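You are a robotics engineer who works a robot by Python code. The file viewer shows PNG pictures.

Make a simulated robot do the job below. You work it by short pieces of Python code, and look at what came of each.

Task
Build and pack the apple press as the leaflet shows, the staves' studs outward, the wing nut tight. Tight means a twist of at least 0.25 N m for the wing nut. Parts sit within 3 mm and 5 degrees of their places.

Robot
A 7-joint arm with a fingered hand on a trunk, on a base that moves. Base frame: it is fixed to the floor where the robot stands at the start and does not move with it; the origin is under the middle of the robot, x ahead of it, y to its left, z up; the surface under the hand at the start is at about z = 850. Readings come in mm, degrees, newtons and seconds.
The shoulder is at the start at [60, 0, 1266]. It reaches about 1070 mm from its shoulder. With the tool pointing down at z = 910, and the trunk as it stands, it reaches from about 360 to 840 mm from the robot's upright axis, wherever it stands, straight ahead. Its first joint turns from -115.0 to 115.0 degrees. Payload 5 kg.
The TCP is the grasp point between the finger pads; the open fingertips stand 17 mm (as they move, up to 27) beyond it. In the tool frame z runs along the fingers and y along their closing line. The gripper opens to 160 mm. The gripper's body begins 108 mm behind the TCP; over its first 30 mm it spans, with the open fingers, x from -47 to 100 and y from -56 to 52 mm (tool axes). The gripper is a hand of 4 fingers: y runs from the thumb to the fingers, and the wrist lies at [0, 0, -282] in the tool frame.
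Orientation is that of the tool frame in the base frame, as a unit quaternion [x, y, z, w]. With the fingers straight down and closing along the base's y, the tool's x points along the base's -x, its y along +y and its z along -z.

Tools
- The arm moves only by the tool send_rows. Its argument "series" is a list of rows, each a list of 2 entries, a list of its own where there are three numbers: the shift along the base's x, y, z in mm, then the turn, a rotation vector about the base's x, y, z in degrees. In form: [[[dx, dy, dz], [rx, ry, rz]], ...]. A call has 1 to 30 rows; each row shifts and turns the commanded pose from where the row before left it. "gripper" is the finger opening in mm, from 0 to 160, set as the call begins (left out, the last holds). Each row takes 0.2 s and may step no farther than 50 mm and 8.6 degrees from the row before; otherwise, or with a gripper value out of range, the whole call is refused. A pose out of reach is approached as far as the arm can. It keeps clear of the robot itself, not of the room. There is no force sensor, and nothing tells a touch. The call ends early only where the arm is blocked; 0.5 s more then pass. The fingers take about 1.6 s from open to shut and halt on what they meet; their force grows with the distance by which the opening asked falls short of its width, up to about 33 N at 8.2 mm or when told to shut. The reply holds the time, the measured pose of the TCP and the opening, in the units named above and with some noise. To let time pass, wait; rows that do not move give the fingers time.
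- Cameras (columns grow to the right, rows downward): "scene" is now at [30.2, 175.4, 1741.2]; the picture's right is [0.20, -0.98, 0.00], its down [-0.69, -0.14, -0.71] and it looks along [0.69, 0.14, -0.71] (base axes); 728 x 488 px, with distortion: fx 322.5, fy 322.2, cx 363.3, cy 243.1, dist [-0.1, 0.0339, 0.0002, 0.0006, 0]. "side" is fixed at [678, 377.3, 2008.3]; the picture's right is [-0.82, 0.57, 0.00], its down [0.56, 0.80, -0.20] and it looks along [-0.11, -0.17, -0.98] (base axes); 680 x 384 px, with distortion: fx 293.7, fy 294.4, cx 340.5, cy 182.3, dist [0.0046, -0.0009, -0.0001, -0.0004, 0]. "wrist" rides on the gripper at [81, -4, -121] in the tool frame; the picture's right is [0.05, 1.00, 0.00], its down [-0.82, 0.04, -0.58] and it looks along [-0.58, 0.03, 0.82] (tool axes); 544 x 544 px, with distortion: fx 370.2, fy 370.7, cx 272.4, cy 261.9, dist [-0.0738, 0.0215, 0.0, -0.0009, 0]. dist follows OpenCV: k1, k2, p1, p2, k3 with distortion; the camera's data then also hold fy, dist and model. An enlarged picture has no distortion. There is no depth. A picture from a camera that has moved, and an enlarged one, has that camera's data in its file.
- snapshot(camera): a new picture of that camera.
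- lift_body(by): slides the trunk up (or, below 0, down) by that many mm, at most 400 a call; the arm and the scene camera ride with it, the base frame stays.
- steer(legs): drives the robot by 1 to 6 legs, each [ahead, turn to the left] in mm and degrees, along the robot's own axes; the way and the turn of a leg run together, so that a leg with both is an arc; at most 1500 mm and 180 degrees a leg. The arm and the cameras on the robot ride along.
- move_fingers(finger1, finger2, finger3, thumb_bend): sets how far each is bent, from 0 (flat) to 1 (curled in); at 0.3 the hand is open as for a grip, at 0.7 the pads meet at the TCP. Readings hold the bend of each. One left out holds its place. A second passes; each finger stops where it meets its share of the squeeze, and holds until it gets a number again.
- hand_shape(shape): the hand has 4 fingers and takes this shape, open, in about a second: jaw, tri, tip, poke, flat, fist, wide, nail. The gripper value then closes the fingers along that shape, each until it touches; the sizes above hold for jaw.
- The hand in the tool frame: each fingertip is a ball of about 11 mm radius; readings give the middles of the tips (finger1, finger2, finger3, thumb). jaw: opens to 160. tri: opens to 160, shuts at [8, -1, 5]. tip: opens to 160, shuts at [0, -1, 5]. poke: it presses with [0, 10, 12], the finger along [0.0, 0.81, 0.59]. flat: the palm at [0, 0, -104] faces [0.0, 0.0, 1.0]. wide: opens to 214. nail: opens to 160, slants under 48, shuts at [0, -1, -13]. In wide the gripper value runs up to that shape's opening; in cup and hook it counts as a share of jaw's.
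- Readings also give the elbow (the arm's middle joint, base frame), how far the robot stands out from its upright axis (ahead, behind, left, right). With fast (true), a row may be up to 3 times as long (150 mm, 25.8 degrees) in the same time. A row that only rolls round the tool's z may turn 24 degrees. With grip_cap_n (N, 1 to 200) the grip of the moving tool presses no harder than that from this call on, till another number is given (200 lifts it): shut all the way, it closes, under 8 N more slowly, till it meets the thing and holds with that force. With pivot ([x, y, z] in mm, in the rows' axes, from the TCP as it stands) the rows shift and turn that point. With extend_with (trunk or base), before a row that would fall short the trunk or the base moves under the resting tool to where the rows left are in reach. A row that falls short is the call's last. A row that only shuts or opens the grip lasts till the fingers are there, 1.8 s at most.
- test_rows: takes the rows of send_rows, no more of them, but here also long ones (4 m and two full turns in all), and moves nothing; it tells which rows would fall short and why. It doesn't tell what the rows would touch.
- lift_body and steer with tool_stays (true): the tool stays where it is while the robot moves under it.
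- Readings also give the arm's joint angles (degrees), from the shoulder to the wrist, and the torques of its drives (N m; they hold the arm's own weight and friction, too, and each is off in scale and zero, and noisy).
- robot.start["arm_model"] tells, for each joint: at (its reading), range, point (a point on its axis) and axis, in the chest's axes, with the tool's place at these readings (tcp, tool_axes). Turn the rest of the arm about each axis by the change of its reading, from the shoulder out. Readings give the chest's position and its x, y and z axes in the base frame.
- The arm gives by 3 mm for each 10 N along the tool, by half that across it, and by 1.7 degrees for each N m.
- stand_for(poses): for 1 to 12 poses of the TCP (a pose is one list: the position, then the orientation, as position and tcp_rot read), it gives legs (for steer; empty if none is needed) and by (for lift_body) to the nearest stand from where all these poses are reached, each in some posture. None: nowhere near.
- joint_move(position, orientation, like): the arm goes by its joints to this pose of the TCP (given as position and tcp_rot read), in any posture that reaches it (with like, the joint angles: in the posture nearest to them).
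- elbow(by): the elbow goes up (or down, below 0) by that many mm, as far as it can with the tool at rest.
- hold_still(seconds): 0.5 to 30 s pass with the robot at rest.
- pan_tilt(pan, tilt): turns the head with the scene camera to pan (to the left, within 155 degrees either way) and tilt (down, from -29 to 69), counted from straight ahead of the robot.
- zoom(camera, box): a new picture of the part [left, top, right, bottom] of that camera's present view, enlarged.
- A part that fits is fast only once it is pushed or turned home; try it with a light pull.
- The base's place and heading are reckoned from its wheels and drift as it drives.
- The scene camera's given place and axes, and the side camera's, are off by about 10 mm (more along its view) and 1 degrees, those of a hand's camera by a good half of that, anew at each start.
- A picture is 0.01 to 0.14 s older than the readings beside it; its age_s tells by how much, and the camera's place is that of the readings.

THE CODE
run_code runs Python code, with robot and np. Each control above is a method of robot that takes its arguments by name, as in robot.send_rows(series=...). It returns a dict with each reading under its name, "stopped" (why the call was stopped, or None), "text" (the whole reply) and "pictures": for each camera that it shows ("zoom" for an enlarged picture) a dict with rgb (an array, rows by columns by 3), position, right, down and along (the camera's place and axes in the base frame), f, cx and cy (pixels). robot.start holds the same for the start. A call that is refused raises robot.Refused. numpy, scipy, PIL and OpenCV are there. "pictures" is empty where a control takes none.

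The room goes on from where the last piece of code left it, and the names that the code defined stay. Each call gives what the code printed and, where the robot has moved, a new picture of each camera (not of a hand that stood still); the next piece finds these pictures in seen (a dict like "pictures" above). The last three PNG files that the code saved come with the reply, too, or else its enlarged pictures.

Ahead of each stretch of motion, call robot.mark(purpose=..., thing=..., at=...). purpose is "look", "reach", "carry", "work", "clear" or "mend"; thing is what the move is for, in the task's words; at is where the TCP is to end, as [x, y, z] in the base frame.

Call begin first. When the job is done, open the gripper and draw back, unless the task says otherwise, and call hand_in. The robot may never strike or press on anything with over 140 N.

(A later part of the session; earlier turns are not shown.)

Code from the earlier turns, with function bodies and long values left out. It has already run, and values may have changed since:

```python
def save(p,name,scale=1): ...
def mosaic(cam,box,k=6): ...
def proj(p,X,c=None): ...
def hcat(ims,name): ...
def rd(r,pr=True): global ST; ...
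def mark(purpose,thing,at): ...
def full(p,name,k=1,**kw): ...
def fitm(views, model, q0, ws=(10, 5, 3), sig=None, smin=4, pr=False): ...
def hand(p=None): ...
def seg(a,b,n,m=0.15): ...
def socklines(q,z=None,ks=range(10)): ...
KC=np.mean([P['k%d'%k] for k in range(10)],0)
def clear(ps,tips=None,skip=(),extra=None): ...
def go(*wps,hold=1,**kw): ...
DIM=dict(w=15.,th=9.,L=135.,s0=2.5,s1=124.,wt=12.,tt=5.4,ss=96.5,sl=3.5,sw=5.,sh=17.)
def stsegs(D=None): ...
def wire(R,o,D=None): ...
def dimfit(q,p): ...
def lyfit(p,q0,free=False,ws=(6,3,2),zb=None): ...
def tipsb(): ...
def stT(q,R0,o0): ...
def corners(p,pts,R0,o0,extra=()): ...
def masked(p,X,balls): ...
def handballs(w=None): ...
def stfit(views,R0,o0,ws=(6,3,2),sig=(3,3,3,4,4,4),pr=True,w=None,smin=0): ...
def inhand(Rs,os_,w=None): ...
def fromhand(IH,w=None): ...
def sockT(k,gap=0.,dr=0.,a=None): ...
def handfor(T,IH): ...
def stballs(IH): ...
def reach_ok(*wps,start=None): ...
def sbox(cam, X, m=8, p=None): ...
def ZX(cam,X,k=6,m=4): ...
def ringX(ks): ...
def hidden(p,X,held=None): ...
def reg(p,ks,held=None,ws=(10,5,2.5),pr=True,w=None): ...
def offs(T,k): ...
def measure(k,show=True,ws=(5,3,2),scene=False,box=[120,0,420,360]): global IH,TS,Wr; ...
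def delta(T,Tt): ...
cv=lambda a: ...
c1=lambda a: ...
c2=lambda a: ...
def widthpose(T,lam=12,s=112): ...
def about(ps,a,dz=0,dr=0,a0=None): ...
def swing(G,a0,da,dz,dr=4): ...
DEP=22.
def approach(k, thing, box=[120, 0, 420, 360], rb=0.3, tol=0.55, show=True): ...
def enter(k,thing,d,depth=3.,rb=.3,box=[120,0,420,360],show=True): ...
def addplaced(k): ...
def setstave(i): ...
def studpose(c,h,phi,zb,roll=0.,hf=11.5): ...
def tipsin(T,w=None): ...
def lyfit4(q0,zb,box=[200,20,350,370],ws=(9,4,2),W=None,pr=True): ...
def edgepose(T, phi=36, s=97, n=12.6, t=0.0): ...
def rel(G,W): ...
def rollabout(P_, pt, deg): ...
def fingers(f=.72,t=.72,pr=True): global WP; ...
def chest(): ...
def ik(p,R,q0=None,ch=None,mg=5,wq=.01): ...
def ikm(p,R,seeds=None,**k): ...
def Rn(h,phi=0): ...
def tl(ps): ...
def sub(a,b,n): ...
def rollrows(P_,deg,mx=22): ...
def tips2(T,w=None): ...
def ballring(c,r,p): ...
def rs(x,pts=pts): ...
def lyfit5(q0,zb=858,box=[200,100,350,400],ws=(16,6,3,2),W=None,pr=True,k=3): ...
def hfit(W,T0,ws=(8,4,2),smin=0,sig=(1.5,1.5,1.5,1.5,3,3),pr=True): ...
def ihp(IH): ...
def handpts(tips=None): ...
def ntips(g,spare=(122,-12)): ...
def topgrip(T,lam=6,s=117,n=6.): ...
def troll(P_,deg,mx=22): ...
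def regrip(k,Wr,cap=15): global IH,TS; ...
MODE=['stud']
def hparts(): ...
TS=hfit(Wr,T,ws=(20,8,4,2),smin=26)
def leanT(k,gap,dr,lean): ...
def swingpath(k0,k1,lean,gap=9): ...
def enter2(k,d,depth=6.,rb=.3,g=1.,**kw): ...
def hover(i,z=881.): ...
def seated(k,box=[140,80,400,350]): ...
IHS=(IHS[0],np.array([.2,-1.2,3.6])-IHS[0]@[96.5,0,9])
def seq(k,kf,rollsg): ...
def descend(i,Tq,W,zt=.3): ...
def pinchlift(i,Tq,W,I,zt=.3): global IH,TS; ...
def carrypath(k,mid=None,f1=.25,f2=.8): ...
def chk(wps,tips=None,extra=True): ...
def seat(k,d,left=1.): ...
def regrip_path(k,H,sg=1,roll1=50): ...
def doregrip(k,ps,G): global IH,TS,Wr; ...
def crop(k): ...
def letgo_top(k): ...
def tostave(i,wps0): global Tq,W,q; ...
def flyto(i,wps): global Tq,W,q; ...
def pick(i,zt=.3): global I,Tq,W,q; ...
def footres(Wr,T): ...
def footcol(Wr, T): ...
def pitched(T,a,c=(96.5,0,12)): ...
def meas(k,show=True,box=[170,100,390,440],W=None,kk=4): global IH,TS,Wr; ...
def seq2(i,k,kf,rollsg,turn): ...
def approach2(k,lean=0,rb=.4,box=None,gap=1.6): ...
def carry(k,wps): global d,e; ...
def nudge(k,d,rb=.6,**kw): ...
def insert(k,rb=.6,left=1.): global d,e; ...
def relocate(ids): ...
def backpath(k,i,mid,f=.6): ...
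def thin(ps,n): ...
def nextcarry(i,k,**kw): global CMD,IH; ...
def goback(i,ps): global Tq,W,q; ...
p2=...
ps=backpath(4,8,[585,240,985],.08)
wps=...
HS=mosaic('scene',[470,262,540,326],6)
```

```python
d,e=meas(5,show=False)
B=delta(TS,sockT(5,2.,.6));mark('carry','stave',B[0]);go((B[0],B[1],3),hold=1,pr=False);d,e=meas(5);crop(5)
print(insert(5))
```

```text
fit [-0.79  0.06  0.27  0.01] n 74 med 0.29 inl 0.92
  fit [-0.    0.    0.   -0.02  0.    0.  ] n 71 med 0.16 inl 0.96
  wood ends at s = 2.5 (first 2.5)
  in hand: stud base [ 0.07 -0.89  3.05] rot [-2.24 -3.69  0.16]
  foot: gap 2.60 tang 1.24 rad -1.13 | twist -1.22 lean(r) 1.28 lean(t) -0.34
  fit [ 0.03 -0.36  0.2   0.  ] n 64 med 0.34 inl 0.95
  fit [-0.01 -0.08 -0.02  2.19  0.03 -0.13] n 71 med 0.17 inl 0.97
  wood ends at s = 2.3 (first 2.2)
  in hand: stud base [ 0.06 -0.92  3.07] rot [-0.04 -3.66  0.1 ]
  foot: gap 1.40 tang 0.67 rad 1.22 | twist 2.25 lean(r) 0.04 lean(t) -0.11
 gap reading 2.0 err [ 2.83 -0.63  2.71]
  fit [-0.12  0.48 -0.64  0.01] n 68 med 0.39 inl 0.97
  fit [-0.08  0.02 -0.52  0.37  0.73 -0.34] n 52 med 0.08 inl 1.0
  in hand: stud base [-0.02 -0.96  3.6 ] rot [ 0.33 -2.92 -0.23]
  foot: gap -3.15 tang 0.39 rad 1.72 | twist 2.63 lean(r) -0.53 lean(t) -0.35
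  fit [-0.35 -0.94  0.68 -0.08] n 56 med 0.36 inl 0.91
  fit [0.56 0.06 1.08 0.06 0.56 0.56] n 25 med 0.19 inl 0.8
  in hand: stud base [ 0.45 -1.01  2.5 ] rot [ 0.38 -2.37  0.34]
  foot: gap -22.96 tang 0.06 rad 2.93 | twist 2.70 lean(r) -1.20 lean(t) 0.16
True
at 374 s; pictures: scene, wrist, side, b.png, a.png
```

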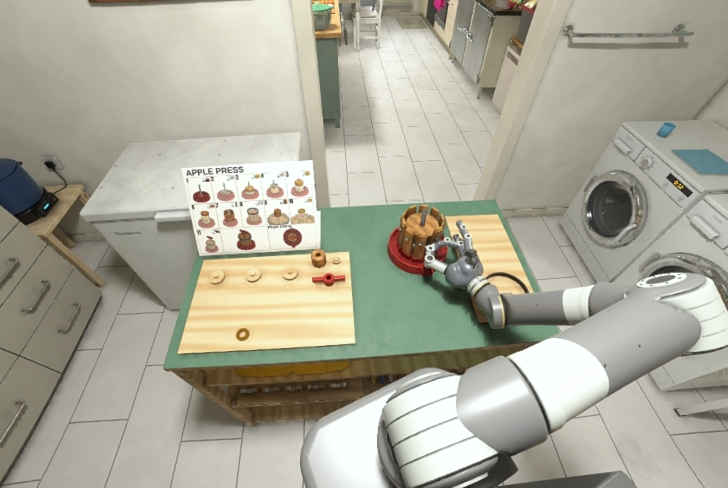

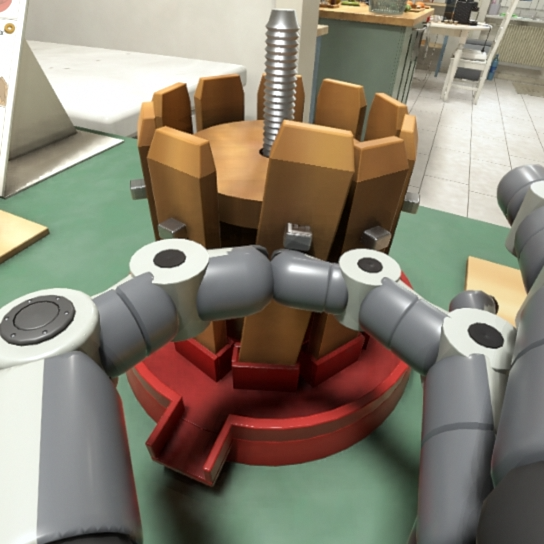

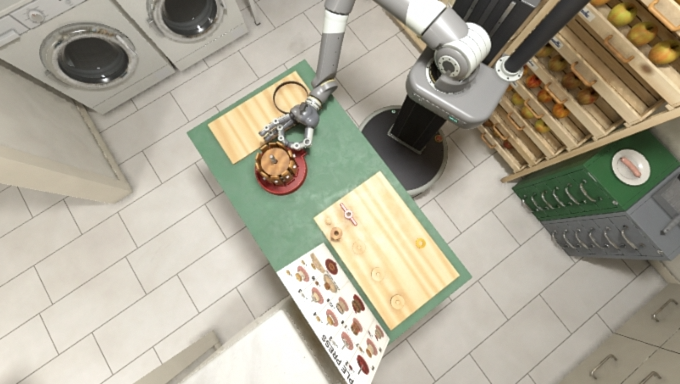

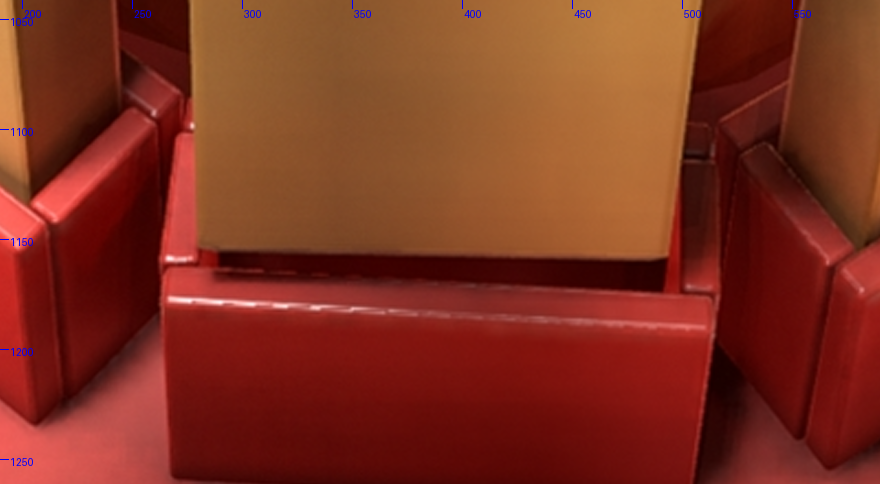

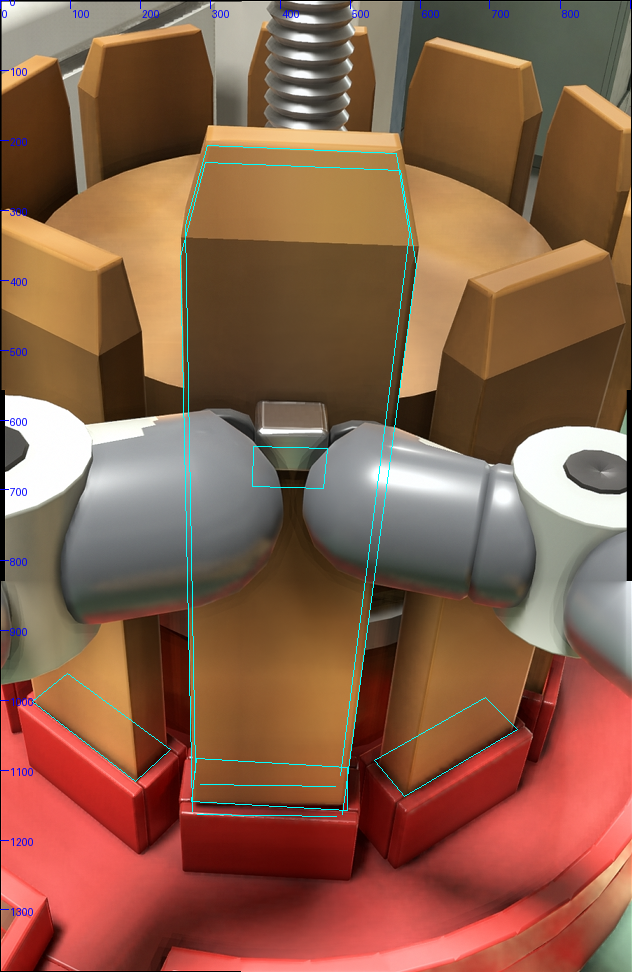

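```python
print(ST['fingertips'],ST['finger_gap'],ST['joint torques'],hand()[0]-CMD[0])
W=mosaic('wrist',[170,90,400,420],4);full(W,'a.png',1.1)
Wf=mosaic('wrist',[215,325,325,400],6);full(Wf,'b.png',1.6)
pts3=np.array([[610,-70,880],[690,10,1040],[610,10,880],[690,-70,1030]]);S1=ZX('scene',pts3);S2=ZX('side',pts3)
save(hcat([full(S1,None,1.3) if False else S1['rgb'],S2['rgb']]),'c.png') if False else None
full(S1,'c.png',2.)
```

```text
[[29.6, 95.1, 4.9], [-0.5, 7.1, -12.4], [-29.8, 94.5, 3.8], [0.3, -11.3, -15.1]] 0.0 [-0.39, -24.2, 9.11, -1.47, -0.05, -1.88, -0.02] [ 2.61 -1.13  1.57]
at 374 s; pictures: a.png, b.png, c.png
```

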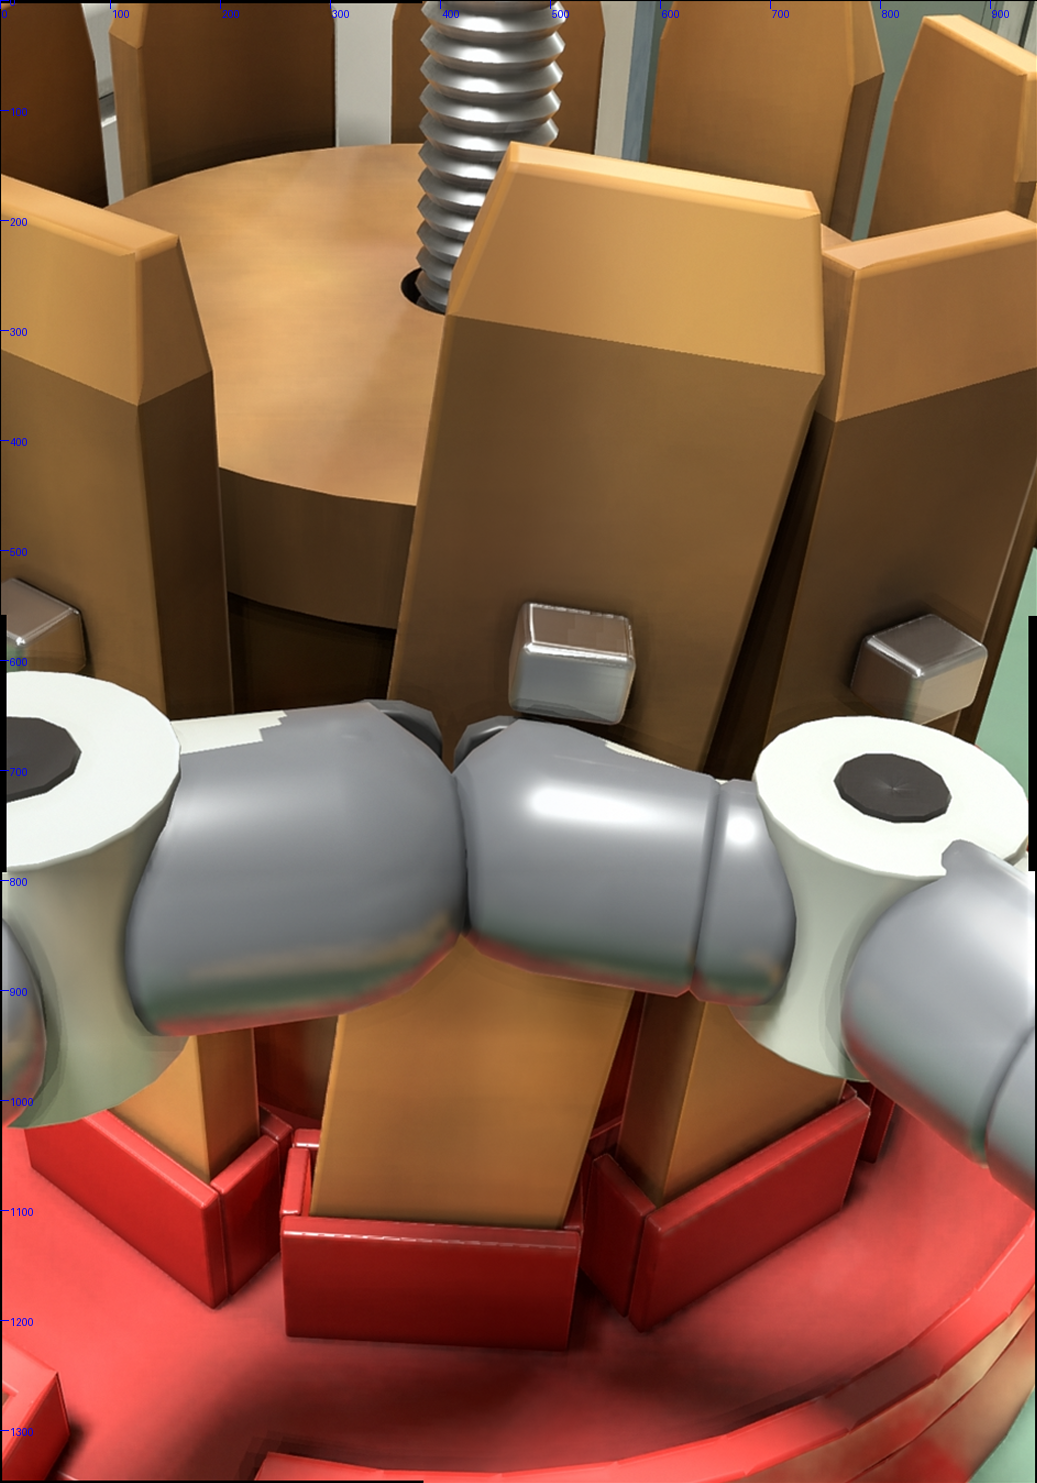

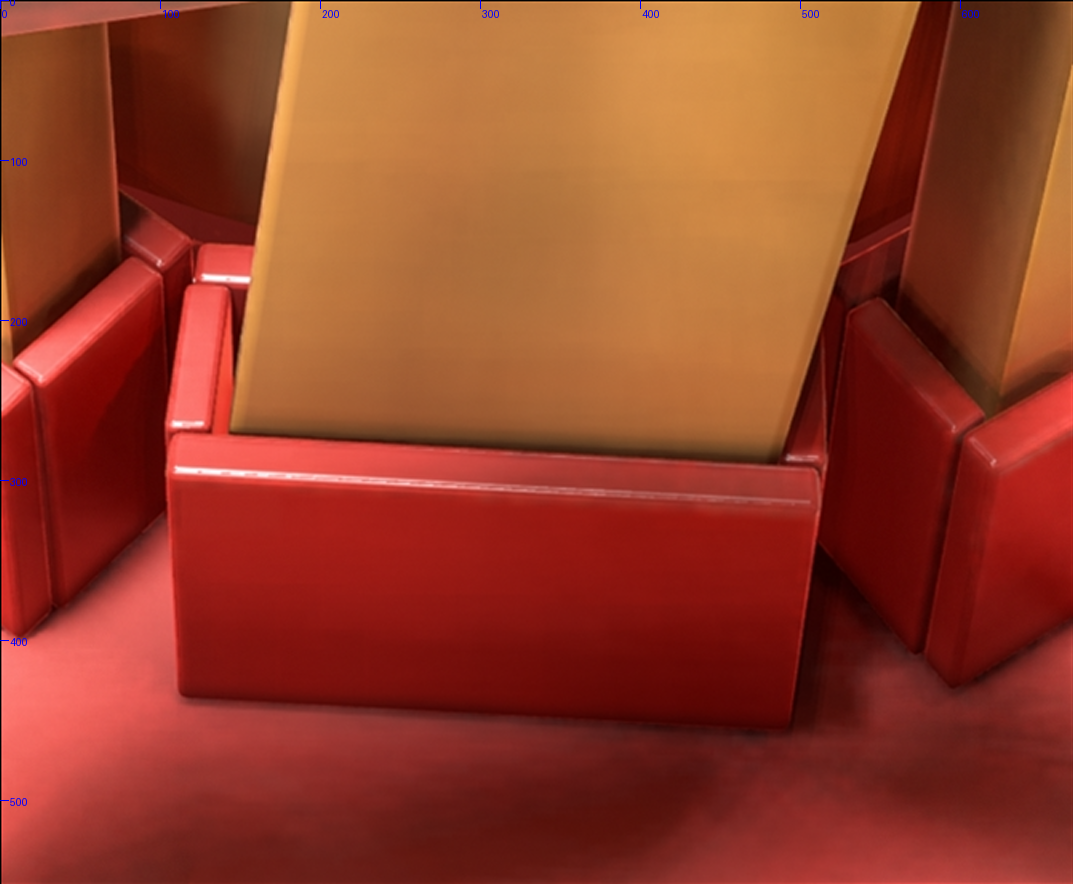

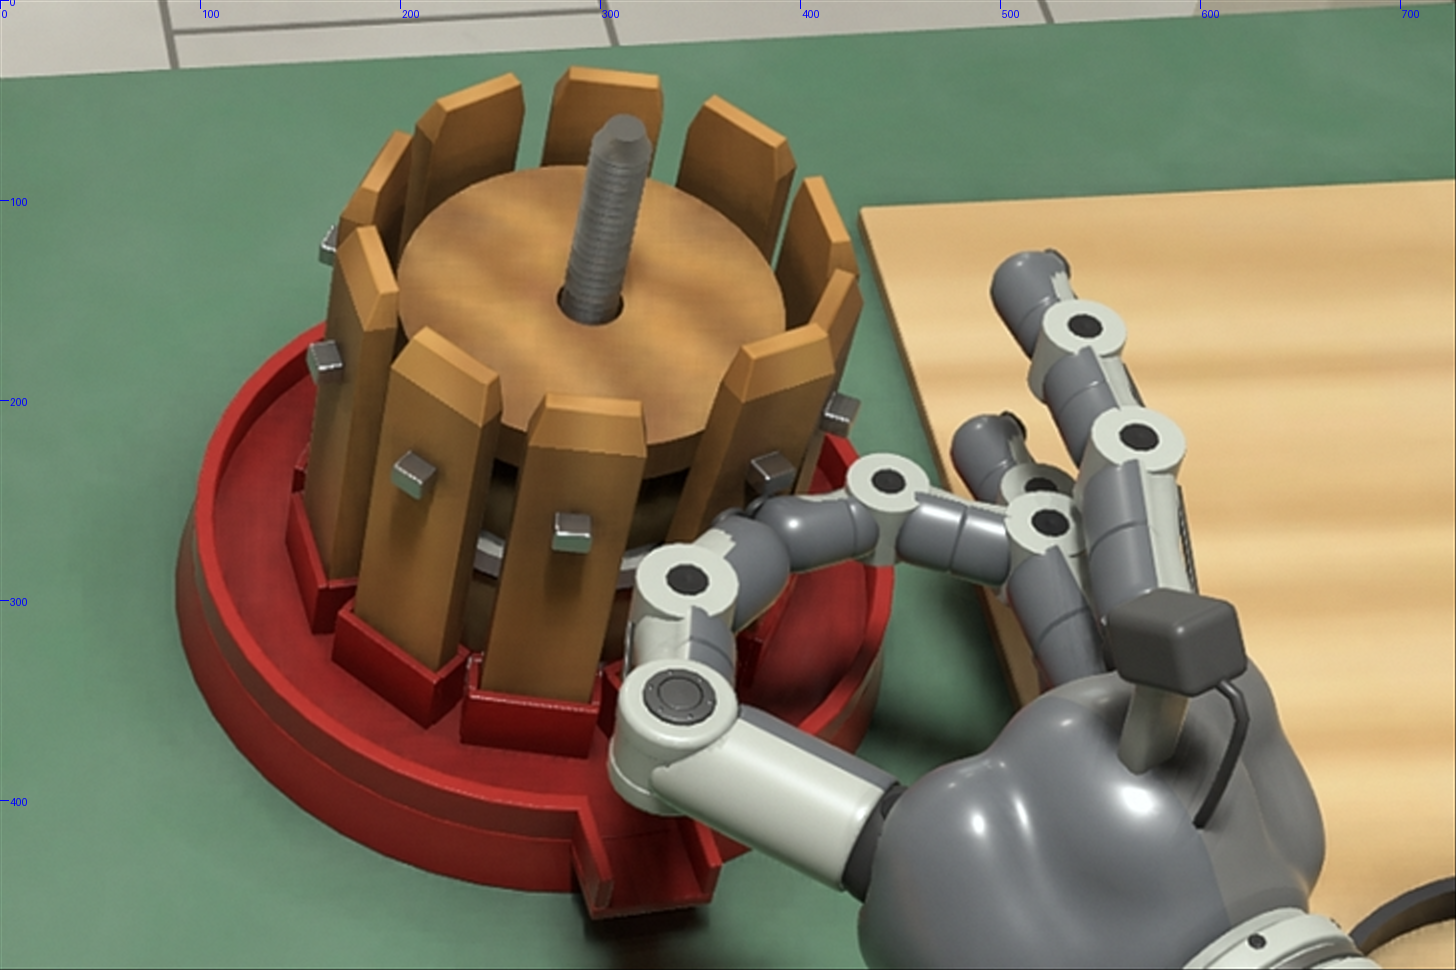

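```python
import inspect
print(CMD); print({k:v for k,v in ST.items() if k not in('pictures','text')})
W0=mosaic('wrist',[60,20,490,480],2); full(W0,'a.png',1)
W=mosaic('wrist',[170,90,400,420],4); full(W,'b.png',1)
S=ZX('scene',[np.r_[KC[:2]+[-110,-110],860],np.r_[KC[:2]+[110,110],1050],np.r_[KC[:2]+[-110,110],860],np.r_[KC[:2]+[110,-110],1050]]); full(S,'c.png',1)
```

```text
(array([633.25, -31.23, 964.88]), array([[ 0.06,  0.42,  0.9 ],
       [ 0.03, -0.91,  0.42],
       [ 1.  ,  0.  , -0.07]]))
{'stopped': None, 'time': 373.7, 'position': [635.5, -33.6, 965.4], 'tcp_rot': [0.711, 0.158, 0.668, -0.151], 'finger_gap': 0.0, 'shape': 'nail', 'bend': [0.26, 0.76, 0.27, 0.87], 'fingertips': [[29.6, 95.1, 4.9], [-0.5, 7.1, -12.4], [-29.8, 94.5, 3.8], [0.3, -11.3, -15.1]], 'joint angles': [98.4, 77.4, 33.1, 111.8, -72.9, -63.3, 101.5], 'joint torques': [-0.39, -24.2, 9.11, -1.47, -0.05, -1.88, -0.02], 'elbow': [186.0, -231.8, 1319.1], "joints allow a turn about the tool's z of": [70.0, -360.0], 'trunk travel left (down, up)': [-875.0, 115.0], 'robot x, y, heading': [21.4, 111.4, 21.4], 'stands out': [542.0, 302.0, 345.0, 466.0], 'chest position': [23.7, 114.5, 1265.2], 'chest axes': [[0.9312, 0.3644, -0.0001], [-0.3644, 0.9312, 0.0002], [0.0001, -0.0001, 1.0]], 'head pan, tilt': [-26.0, 50.1]}
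at 374 s; pictures: a.png, b.png, c.png
```

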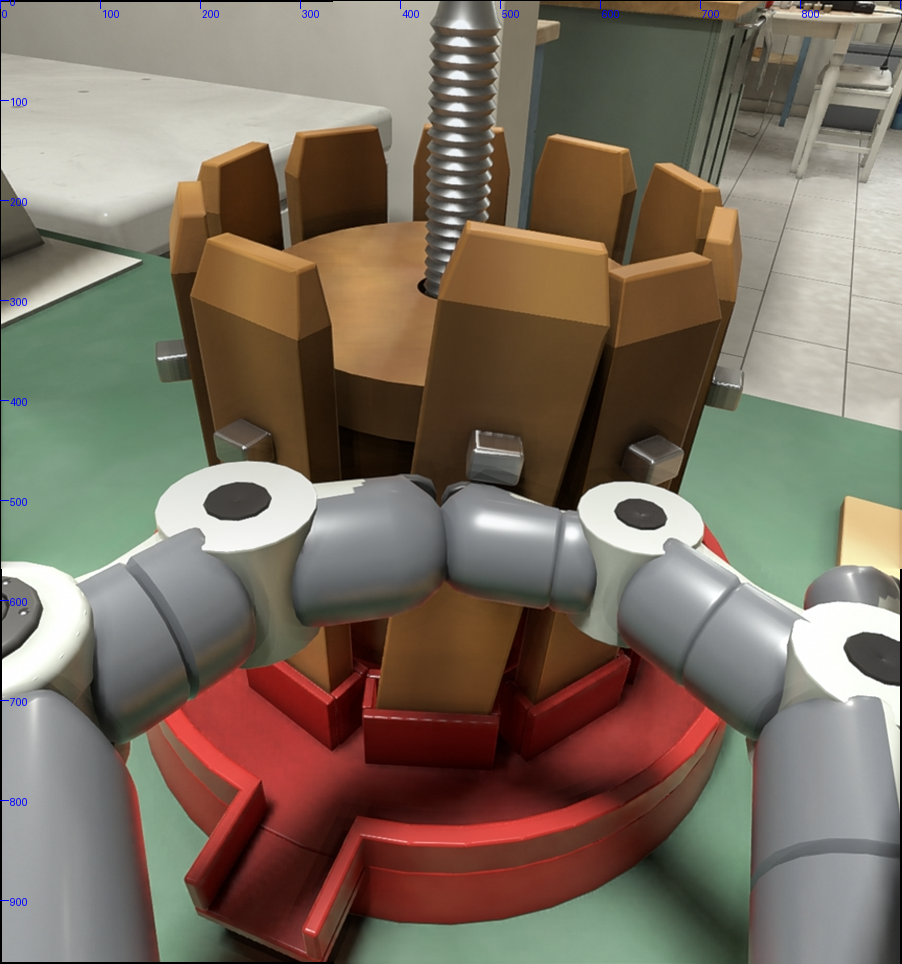

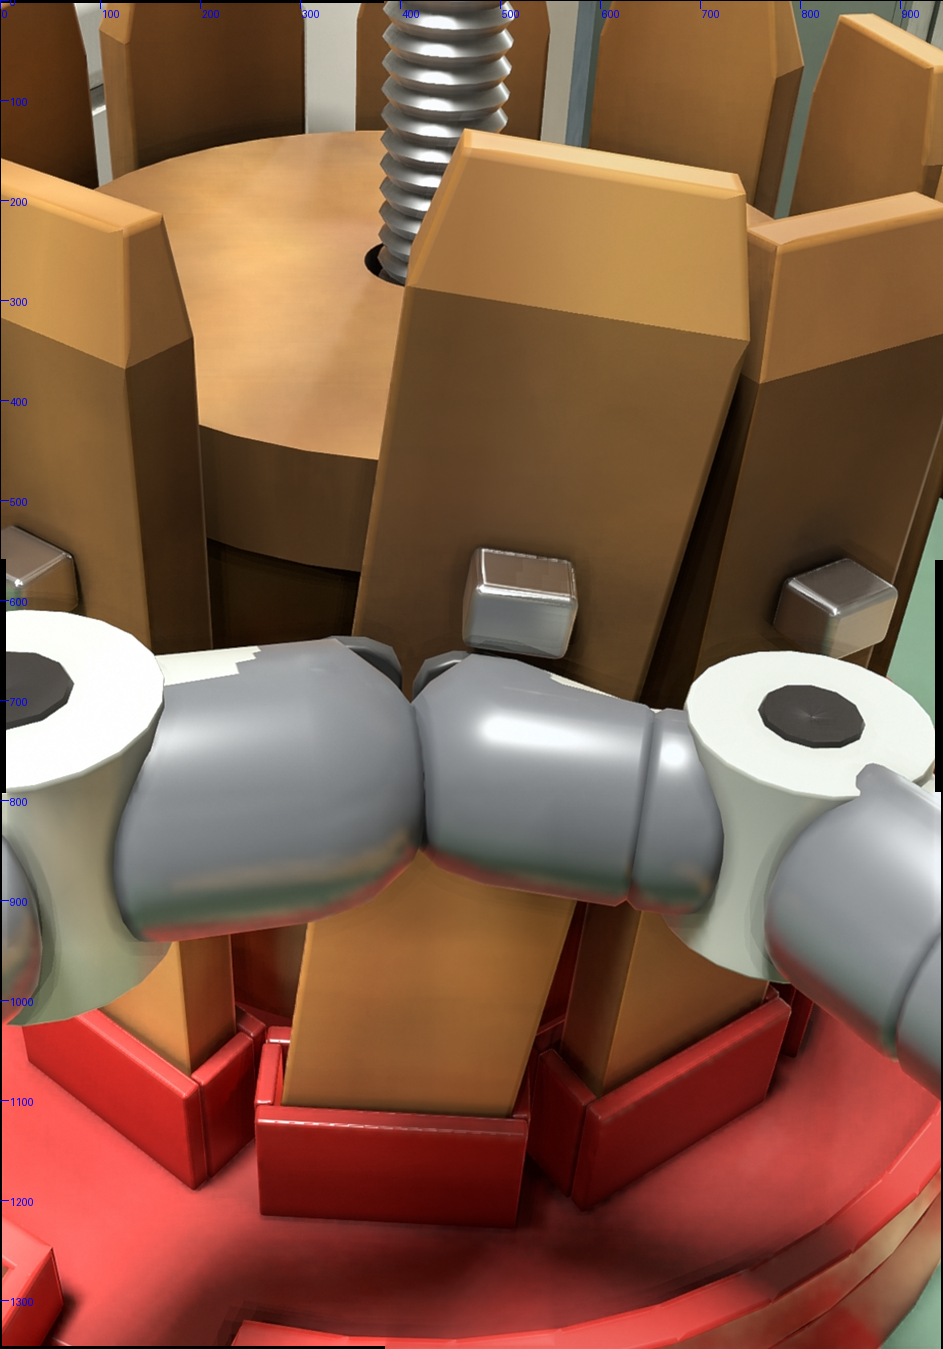

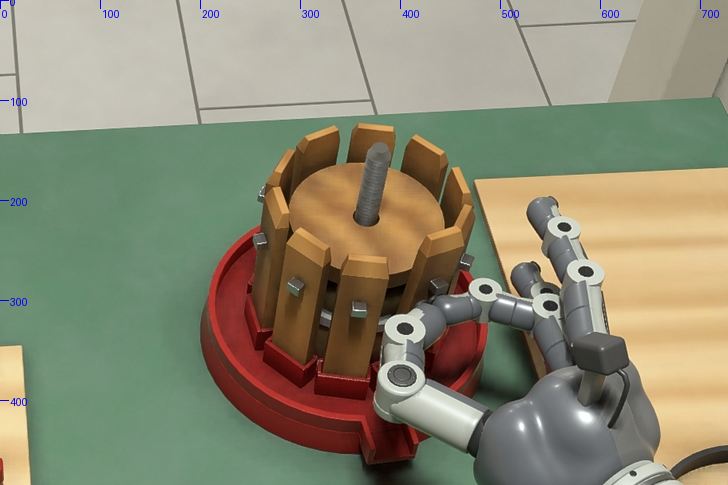

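```python
print(DIM); print(stsegs(DIM)); print(IHS)
Wr=reg(W0,[3,4,6,7],None)
print(Wr['reg'])
full(Wr,'a.png',1.5,lines=socklines([4,5,6]) if True else None)
```

```text
{'w': 15.0, 'th': 9.0, 'L': 135.0, 's0': 2.5, 's1': 124.0, 'wt': 12.0, 'tt': 5.4, 'ss': 96.0, 'sl': 3.5, 'sw': 5.0, 'sh': 16.0}
[((2.5, -15.0, 9.0), (124.0, -15.0, 9.0), 22, (0, 0, 1), (0, -1, 0)), ((2.5, -15.0, 0), (124.0, -15.0, 0), 22, (0, 0, -1), (0, -1, 0)), ((124.0, -15.0, 9.0), (135.0, -12.0, 5.4), 4, (0.3, 0, 1), (0.27, -1, 0)), ((124.0, -15.0, 0), (135.0, -12.0, 0), 4, (0, 0, -1), (0.27, -1, 0)), ((2.5, 15.0, 9.0), (124.0, 15.0, 9.0), 22, (0, 0, 1), (0, 1, 0)), ((2.5, 15.0, 0), (124.0, 15.0, 0), 22, (0, 0, -1), (0, 1, 0)), ((124.0, 15.0, 9.0), (135.0, 12.0, 5.4), 4, (0.3, 0, 1), (0.27, 1, 0)), ((124.0, 15.0, 0), (135.0, 12.0, 0), 4, (0, 0, -1), (0.27, 1, 0)), ((135.0, -12.0, 5.4), (135.0, 12.0, 5.4), 8, (0.3, 0, 1), (1, 0, 0)), ((135.0, -12.0, 0), (135.0, 12.0, 0), 8, (0, 0, -1), (1, 0, 0)), ((0, -14.0, 8.0), (0, 14.0, 8.0), 9, (-0.4, 0, 1), (-1, 0, 0)), ((0, -14.0, 1), (0, 14.0, 1), 9, (-0.4, 0, -1), (-1, 0, 0))]
(array([[ 1.  ,  0.  , -0.07],
       [ 0.  , -1.  ,  0.  ],
       [-0.07,  0.  , -1.  ]]), array([-95.38,  -1.2 ,  19.64]))
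  fit [-0.15 -0.75  0.33 -0.06] n 41 med 0.08 inl 0.98
[-0.15 -0.75  0.33 -0.06]
at 374 s; pictures: a.png
```

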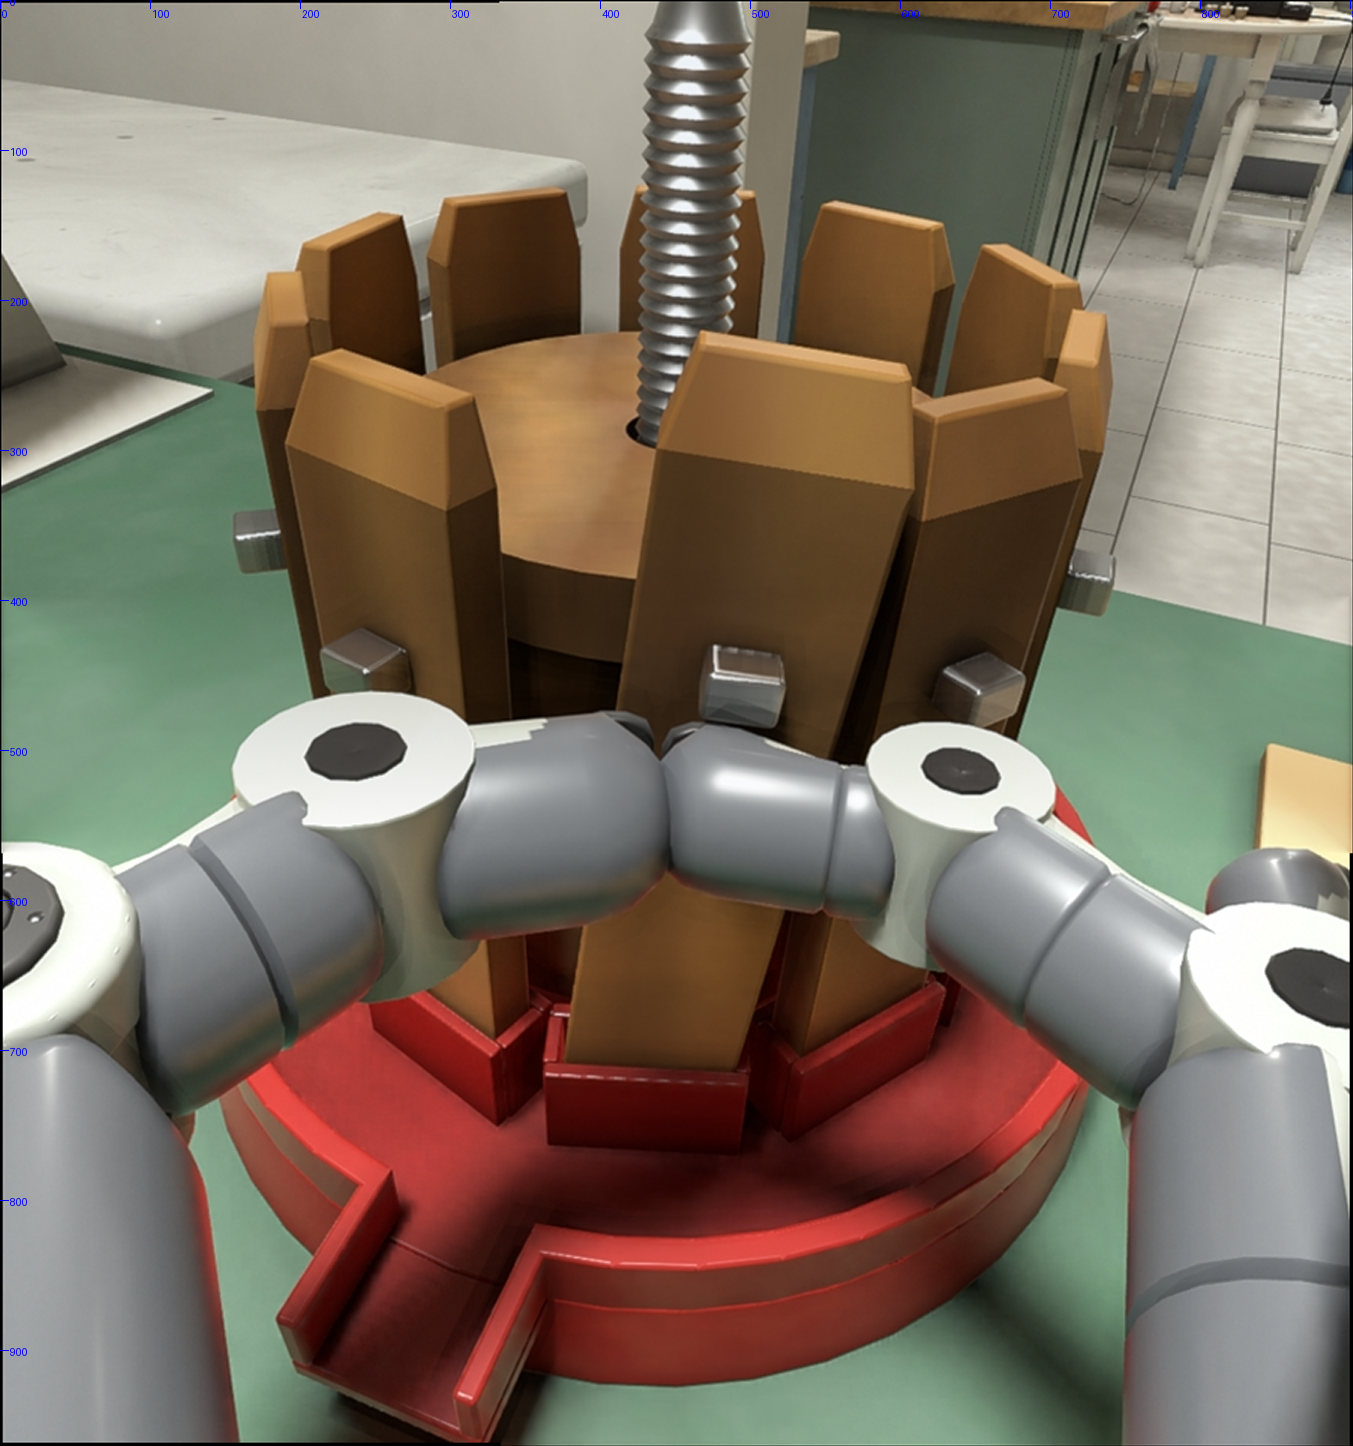

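```python
Wk=dict(W)
for k_ in('right','down','along','position'): Wk[k_]=Wr[k_]
R0,o0=sockT(5,-14)
print(proj(Wk,o0+R0@[124,15,9]),proj(Wk,o0+R0@[124,-15,9]))
sg=1 if proj(Wk,o0+R0@[124,15,9])[0]<proj(Wk,o0+R0@[124,-15,9])[0] else -1
pts=[((124,15*sg,9),(406,286)),((124,-15*sg,9),(749,339)),((135,12*sg,0),(465,129)),((135,-12*sg,0),(737,174))]
T5=corners(Wk,pts,R0,o0); offs(T5,5)
MODE[0]='top'
X,T=zip(*[seg(a,b,n) for a,b,n in [((60+45,15*sg,9),(124,15*sg,9),10),((92,-15*sg,9),(124,-15*sg,9),10),((16,15*sg,9),(40,15*sg,9),10),((16,-15*sg,9),(40,-15*sg,9),10),((124,-15,9),(124,15,9),12),((135,-12,0),(135,12,0),10)]])
X=np.concatenate(X);T=np.concatenate(T)
def m5(q,p):
    R,o=stT(q,*T5);return X@R.T+o,T@R.T
q=fitm([Wk],m5,np.zeros(6),(25,14,8,4,2),sig=np.array([5,5,5,3,3,3.]),smin=1.,pr=True)
T5=stT(q,*T5);offs(T5,5);tips2(T5,Wr)
full(Wk,'a.png',1,lines=wire(*T5)+wire(*sockT(6,-22))+wire(*sockT(4,-22)))
print(sg,hand(Wr))
```

```text
[253.18 311.55] [605.86 330.54]
corner rms 0.38
  foot: gap -13.20 tang -0.64 rad -0.11 | twist -1.16 lean(r) -1.27 lean(t) -5.64
  fit [-1.32 -0.08  0.52  1.18  0.06 -0.69] n 68 med 0.09 inl 1.0
  foot: gap -12.56 tang 1.04 rad 1.22 | twist 0.02 lean(r) -1.26 lean(t) -6.34
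  tips (s,t,n): finger [87.07  0.01 25.42] thumb [85.2  18.19 28.83]
1 (array([636.05, -31.67, 966.12]), array([[ 0.06,  0.42,  0.9 ],
       [ 0.02, -0.91,  0.42],
       [ 1.  , -0.  , -0.06]]))
at 374 s; pictures: a.png
```

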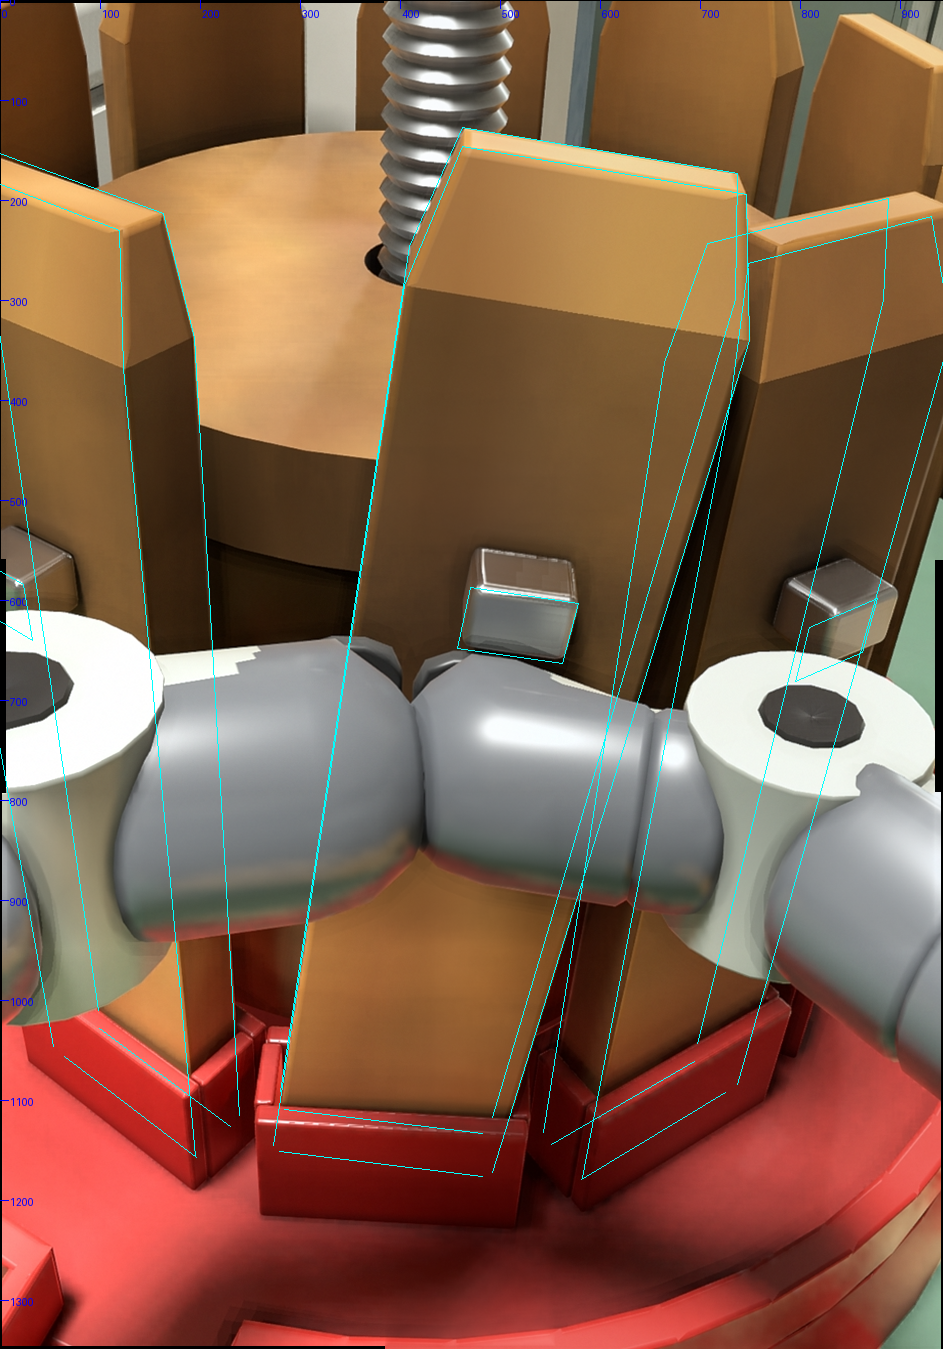

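```python
Rs=sockT(5)[0]
tg1=CMD[0]+Rs@[-2,7,0]; tg2=CMD[0]+Rs@[-12,7.5,2]
clear([(tg1,CMD[1]),(tg2,CMD[1])],ntips(0,(95,4)))
mark('mend','stave',tg2)
go((tg1,None,3,2),(tg2,None,3),hold=2)
W=mosaic('wrist',[170,60,400,420],3); full(W,'a.png',1)
```

```text
clear 2 {'ps5': (-1.5, 0, [0.0, 9.0, -11.0]), 'pl5': (6.5, 0, [0.0, 9.0, -11.0]), 'pl4': (12.4, 0, [0.0, -14.0, -13.0]), 'pl6': (14.3, 0, [0.0, 27.0, -17.0]), 'ps4': (14.7, 0, [0.0, -26.0, -17.0]), 'ps6': (17.0, 0, [0.0, 34.0, -19.0]), 'stack': (22.3, 0, [0.0, 9.0, -11.0])}
t 375.3 stop None pos [629.5, -24.2, 954.3] rot [0.712, 0.158, 0.667, -0.15] gap 0.0 nail 
 tips [[29.6, 95.1, 4.9], [-0.5, 7.1, -12.4], [-29.8, 94.5, 3.8], [0.3, -11.3, -15.1]] bend [0.26, 0.76, 0.27, 0.87] 
 q [98.3, 78.9, 32.4, 111.9, -72.5, -63.7, 99.8] tau [-0.76, -24.27, 8.77, -0.24, -0.02, -1.77, -0.06] trunk [23.6, 114.5, 1265.2]
 rows 8 hand [631.07 -24.63 953.23] err [2.57 0.45 0.36] [ 0.41 -0.03 -0.02]
at 375 s; pictures: scene, wrist, side, a.png
```

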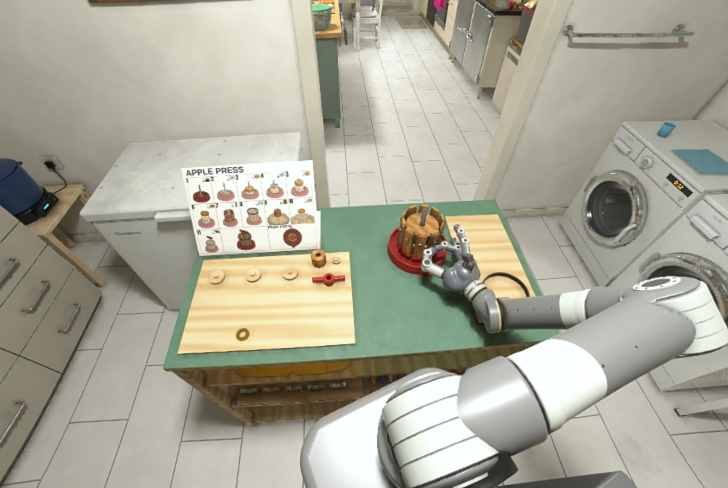

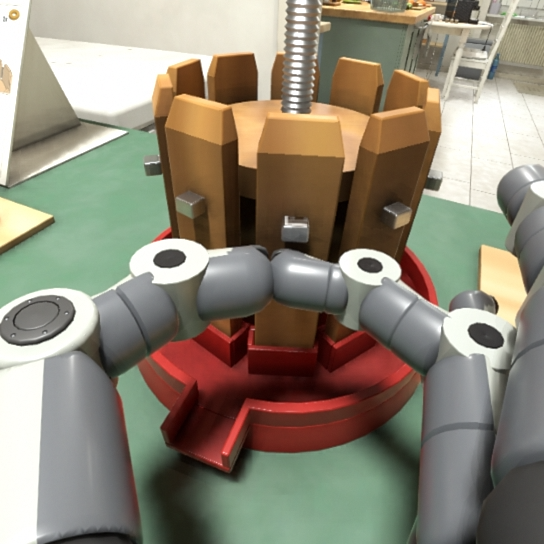

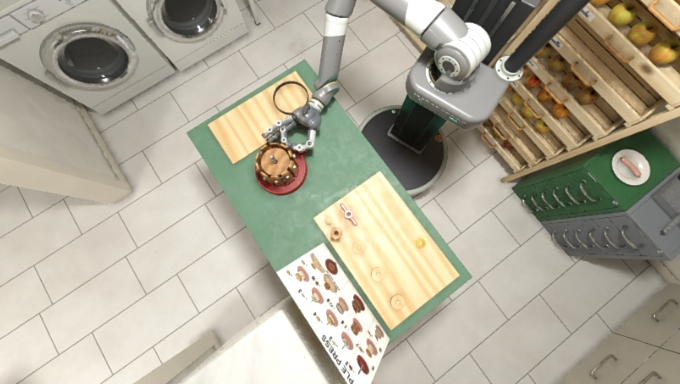

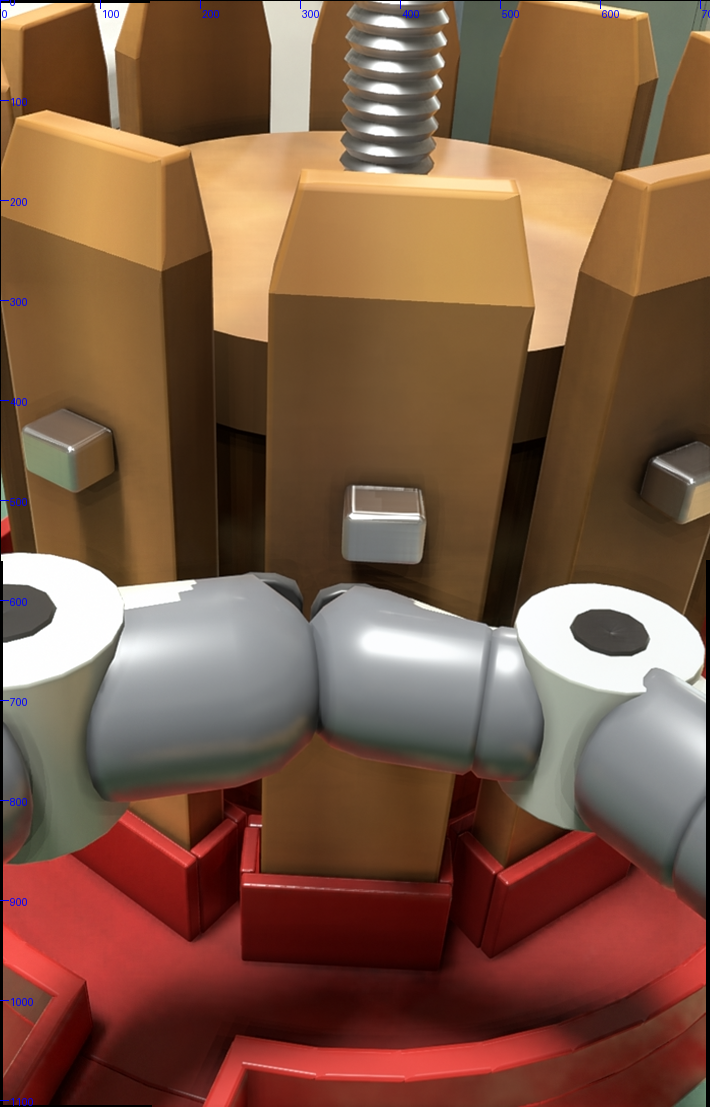

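```python
W0=mosaic('wrist',[120,20,470,400],3); Wr=reg(W0,[3,4,5,6,7],None)
MODE[0]='top'
TT={}
for k in [3,4,5,6,7]:
    TT[k]=hfit(Wr,sockT(k,-DEP),ws=(16,8,4,2),smin=26,pr=False);print(k,end='');offs(TT[k],k)
full(Wr,'a.png',1.2,lines=sum([wire(*TT[k]) for k in TT],[]))
L=mosaic('scene',[180,158,325,258],6); full(L,'b.png',1.9)
print(L['rgb'].shape)
```

```text
fit [ 0.11  0.03 -0.66 -0.05] n 49 med 0.24 inl 0.96
3  foot: gap -22.81 tang 4.56 rad 1.42 | twist 0.77 lean(r) -0.49 lean(t) -1.63
4  foot: gap -21.76 tang -2.21 rad 2.03 | twist -0.84 lean(r) -0.43 lean(t) 1.49
5  foot: gap -22.23 tang -0.35 rad 1.39 | twist 1.17 lean(r) -0.56 lean(t) 0.05
6  foot: gap -21.91 tang 2.14 rad 3.24 | twist 2.97 lean(r) -1.51 lean(t) -1.30
7  foot: gap -22.37 tang -4.94 rad 1.53 | twist 0.43 lean(r) -0.70 lean(t) 1.77
(628, 912, 3)
at 375 s; pictures: a.png, b.png
```

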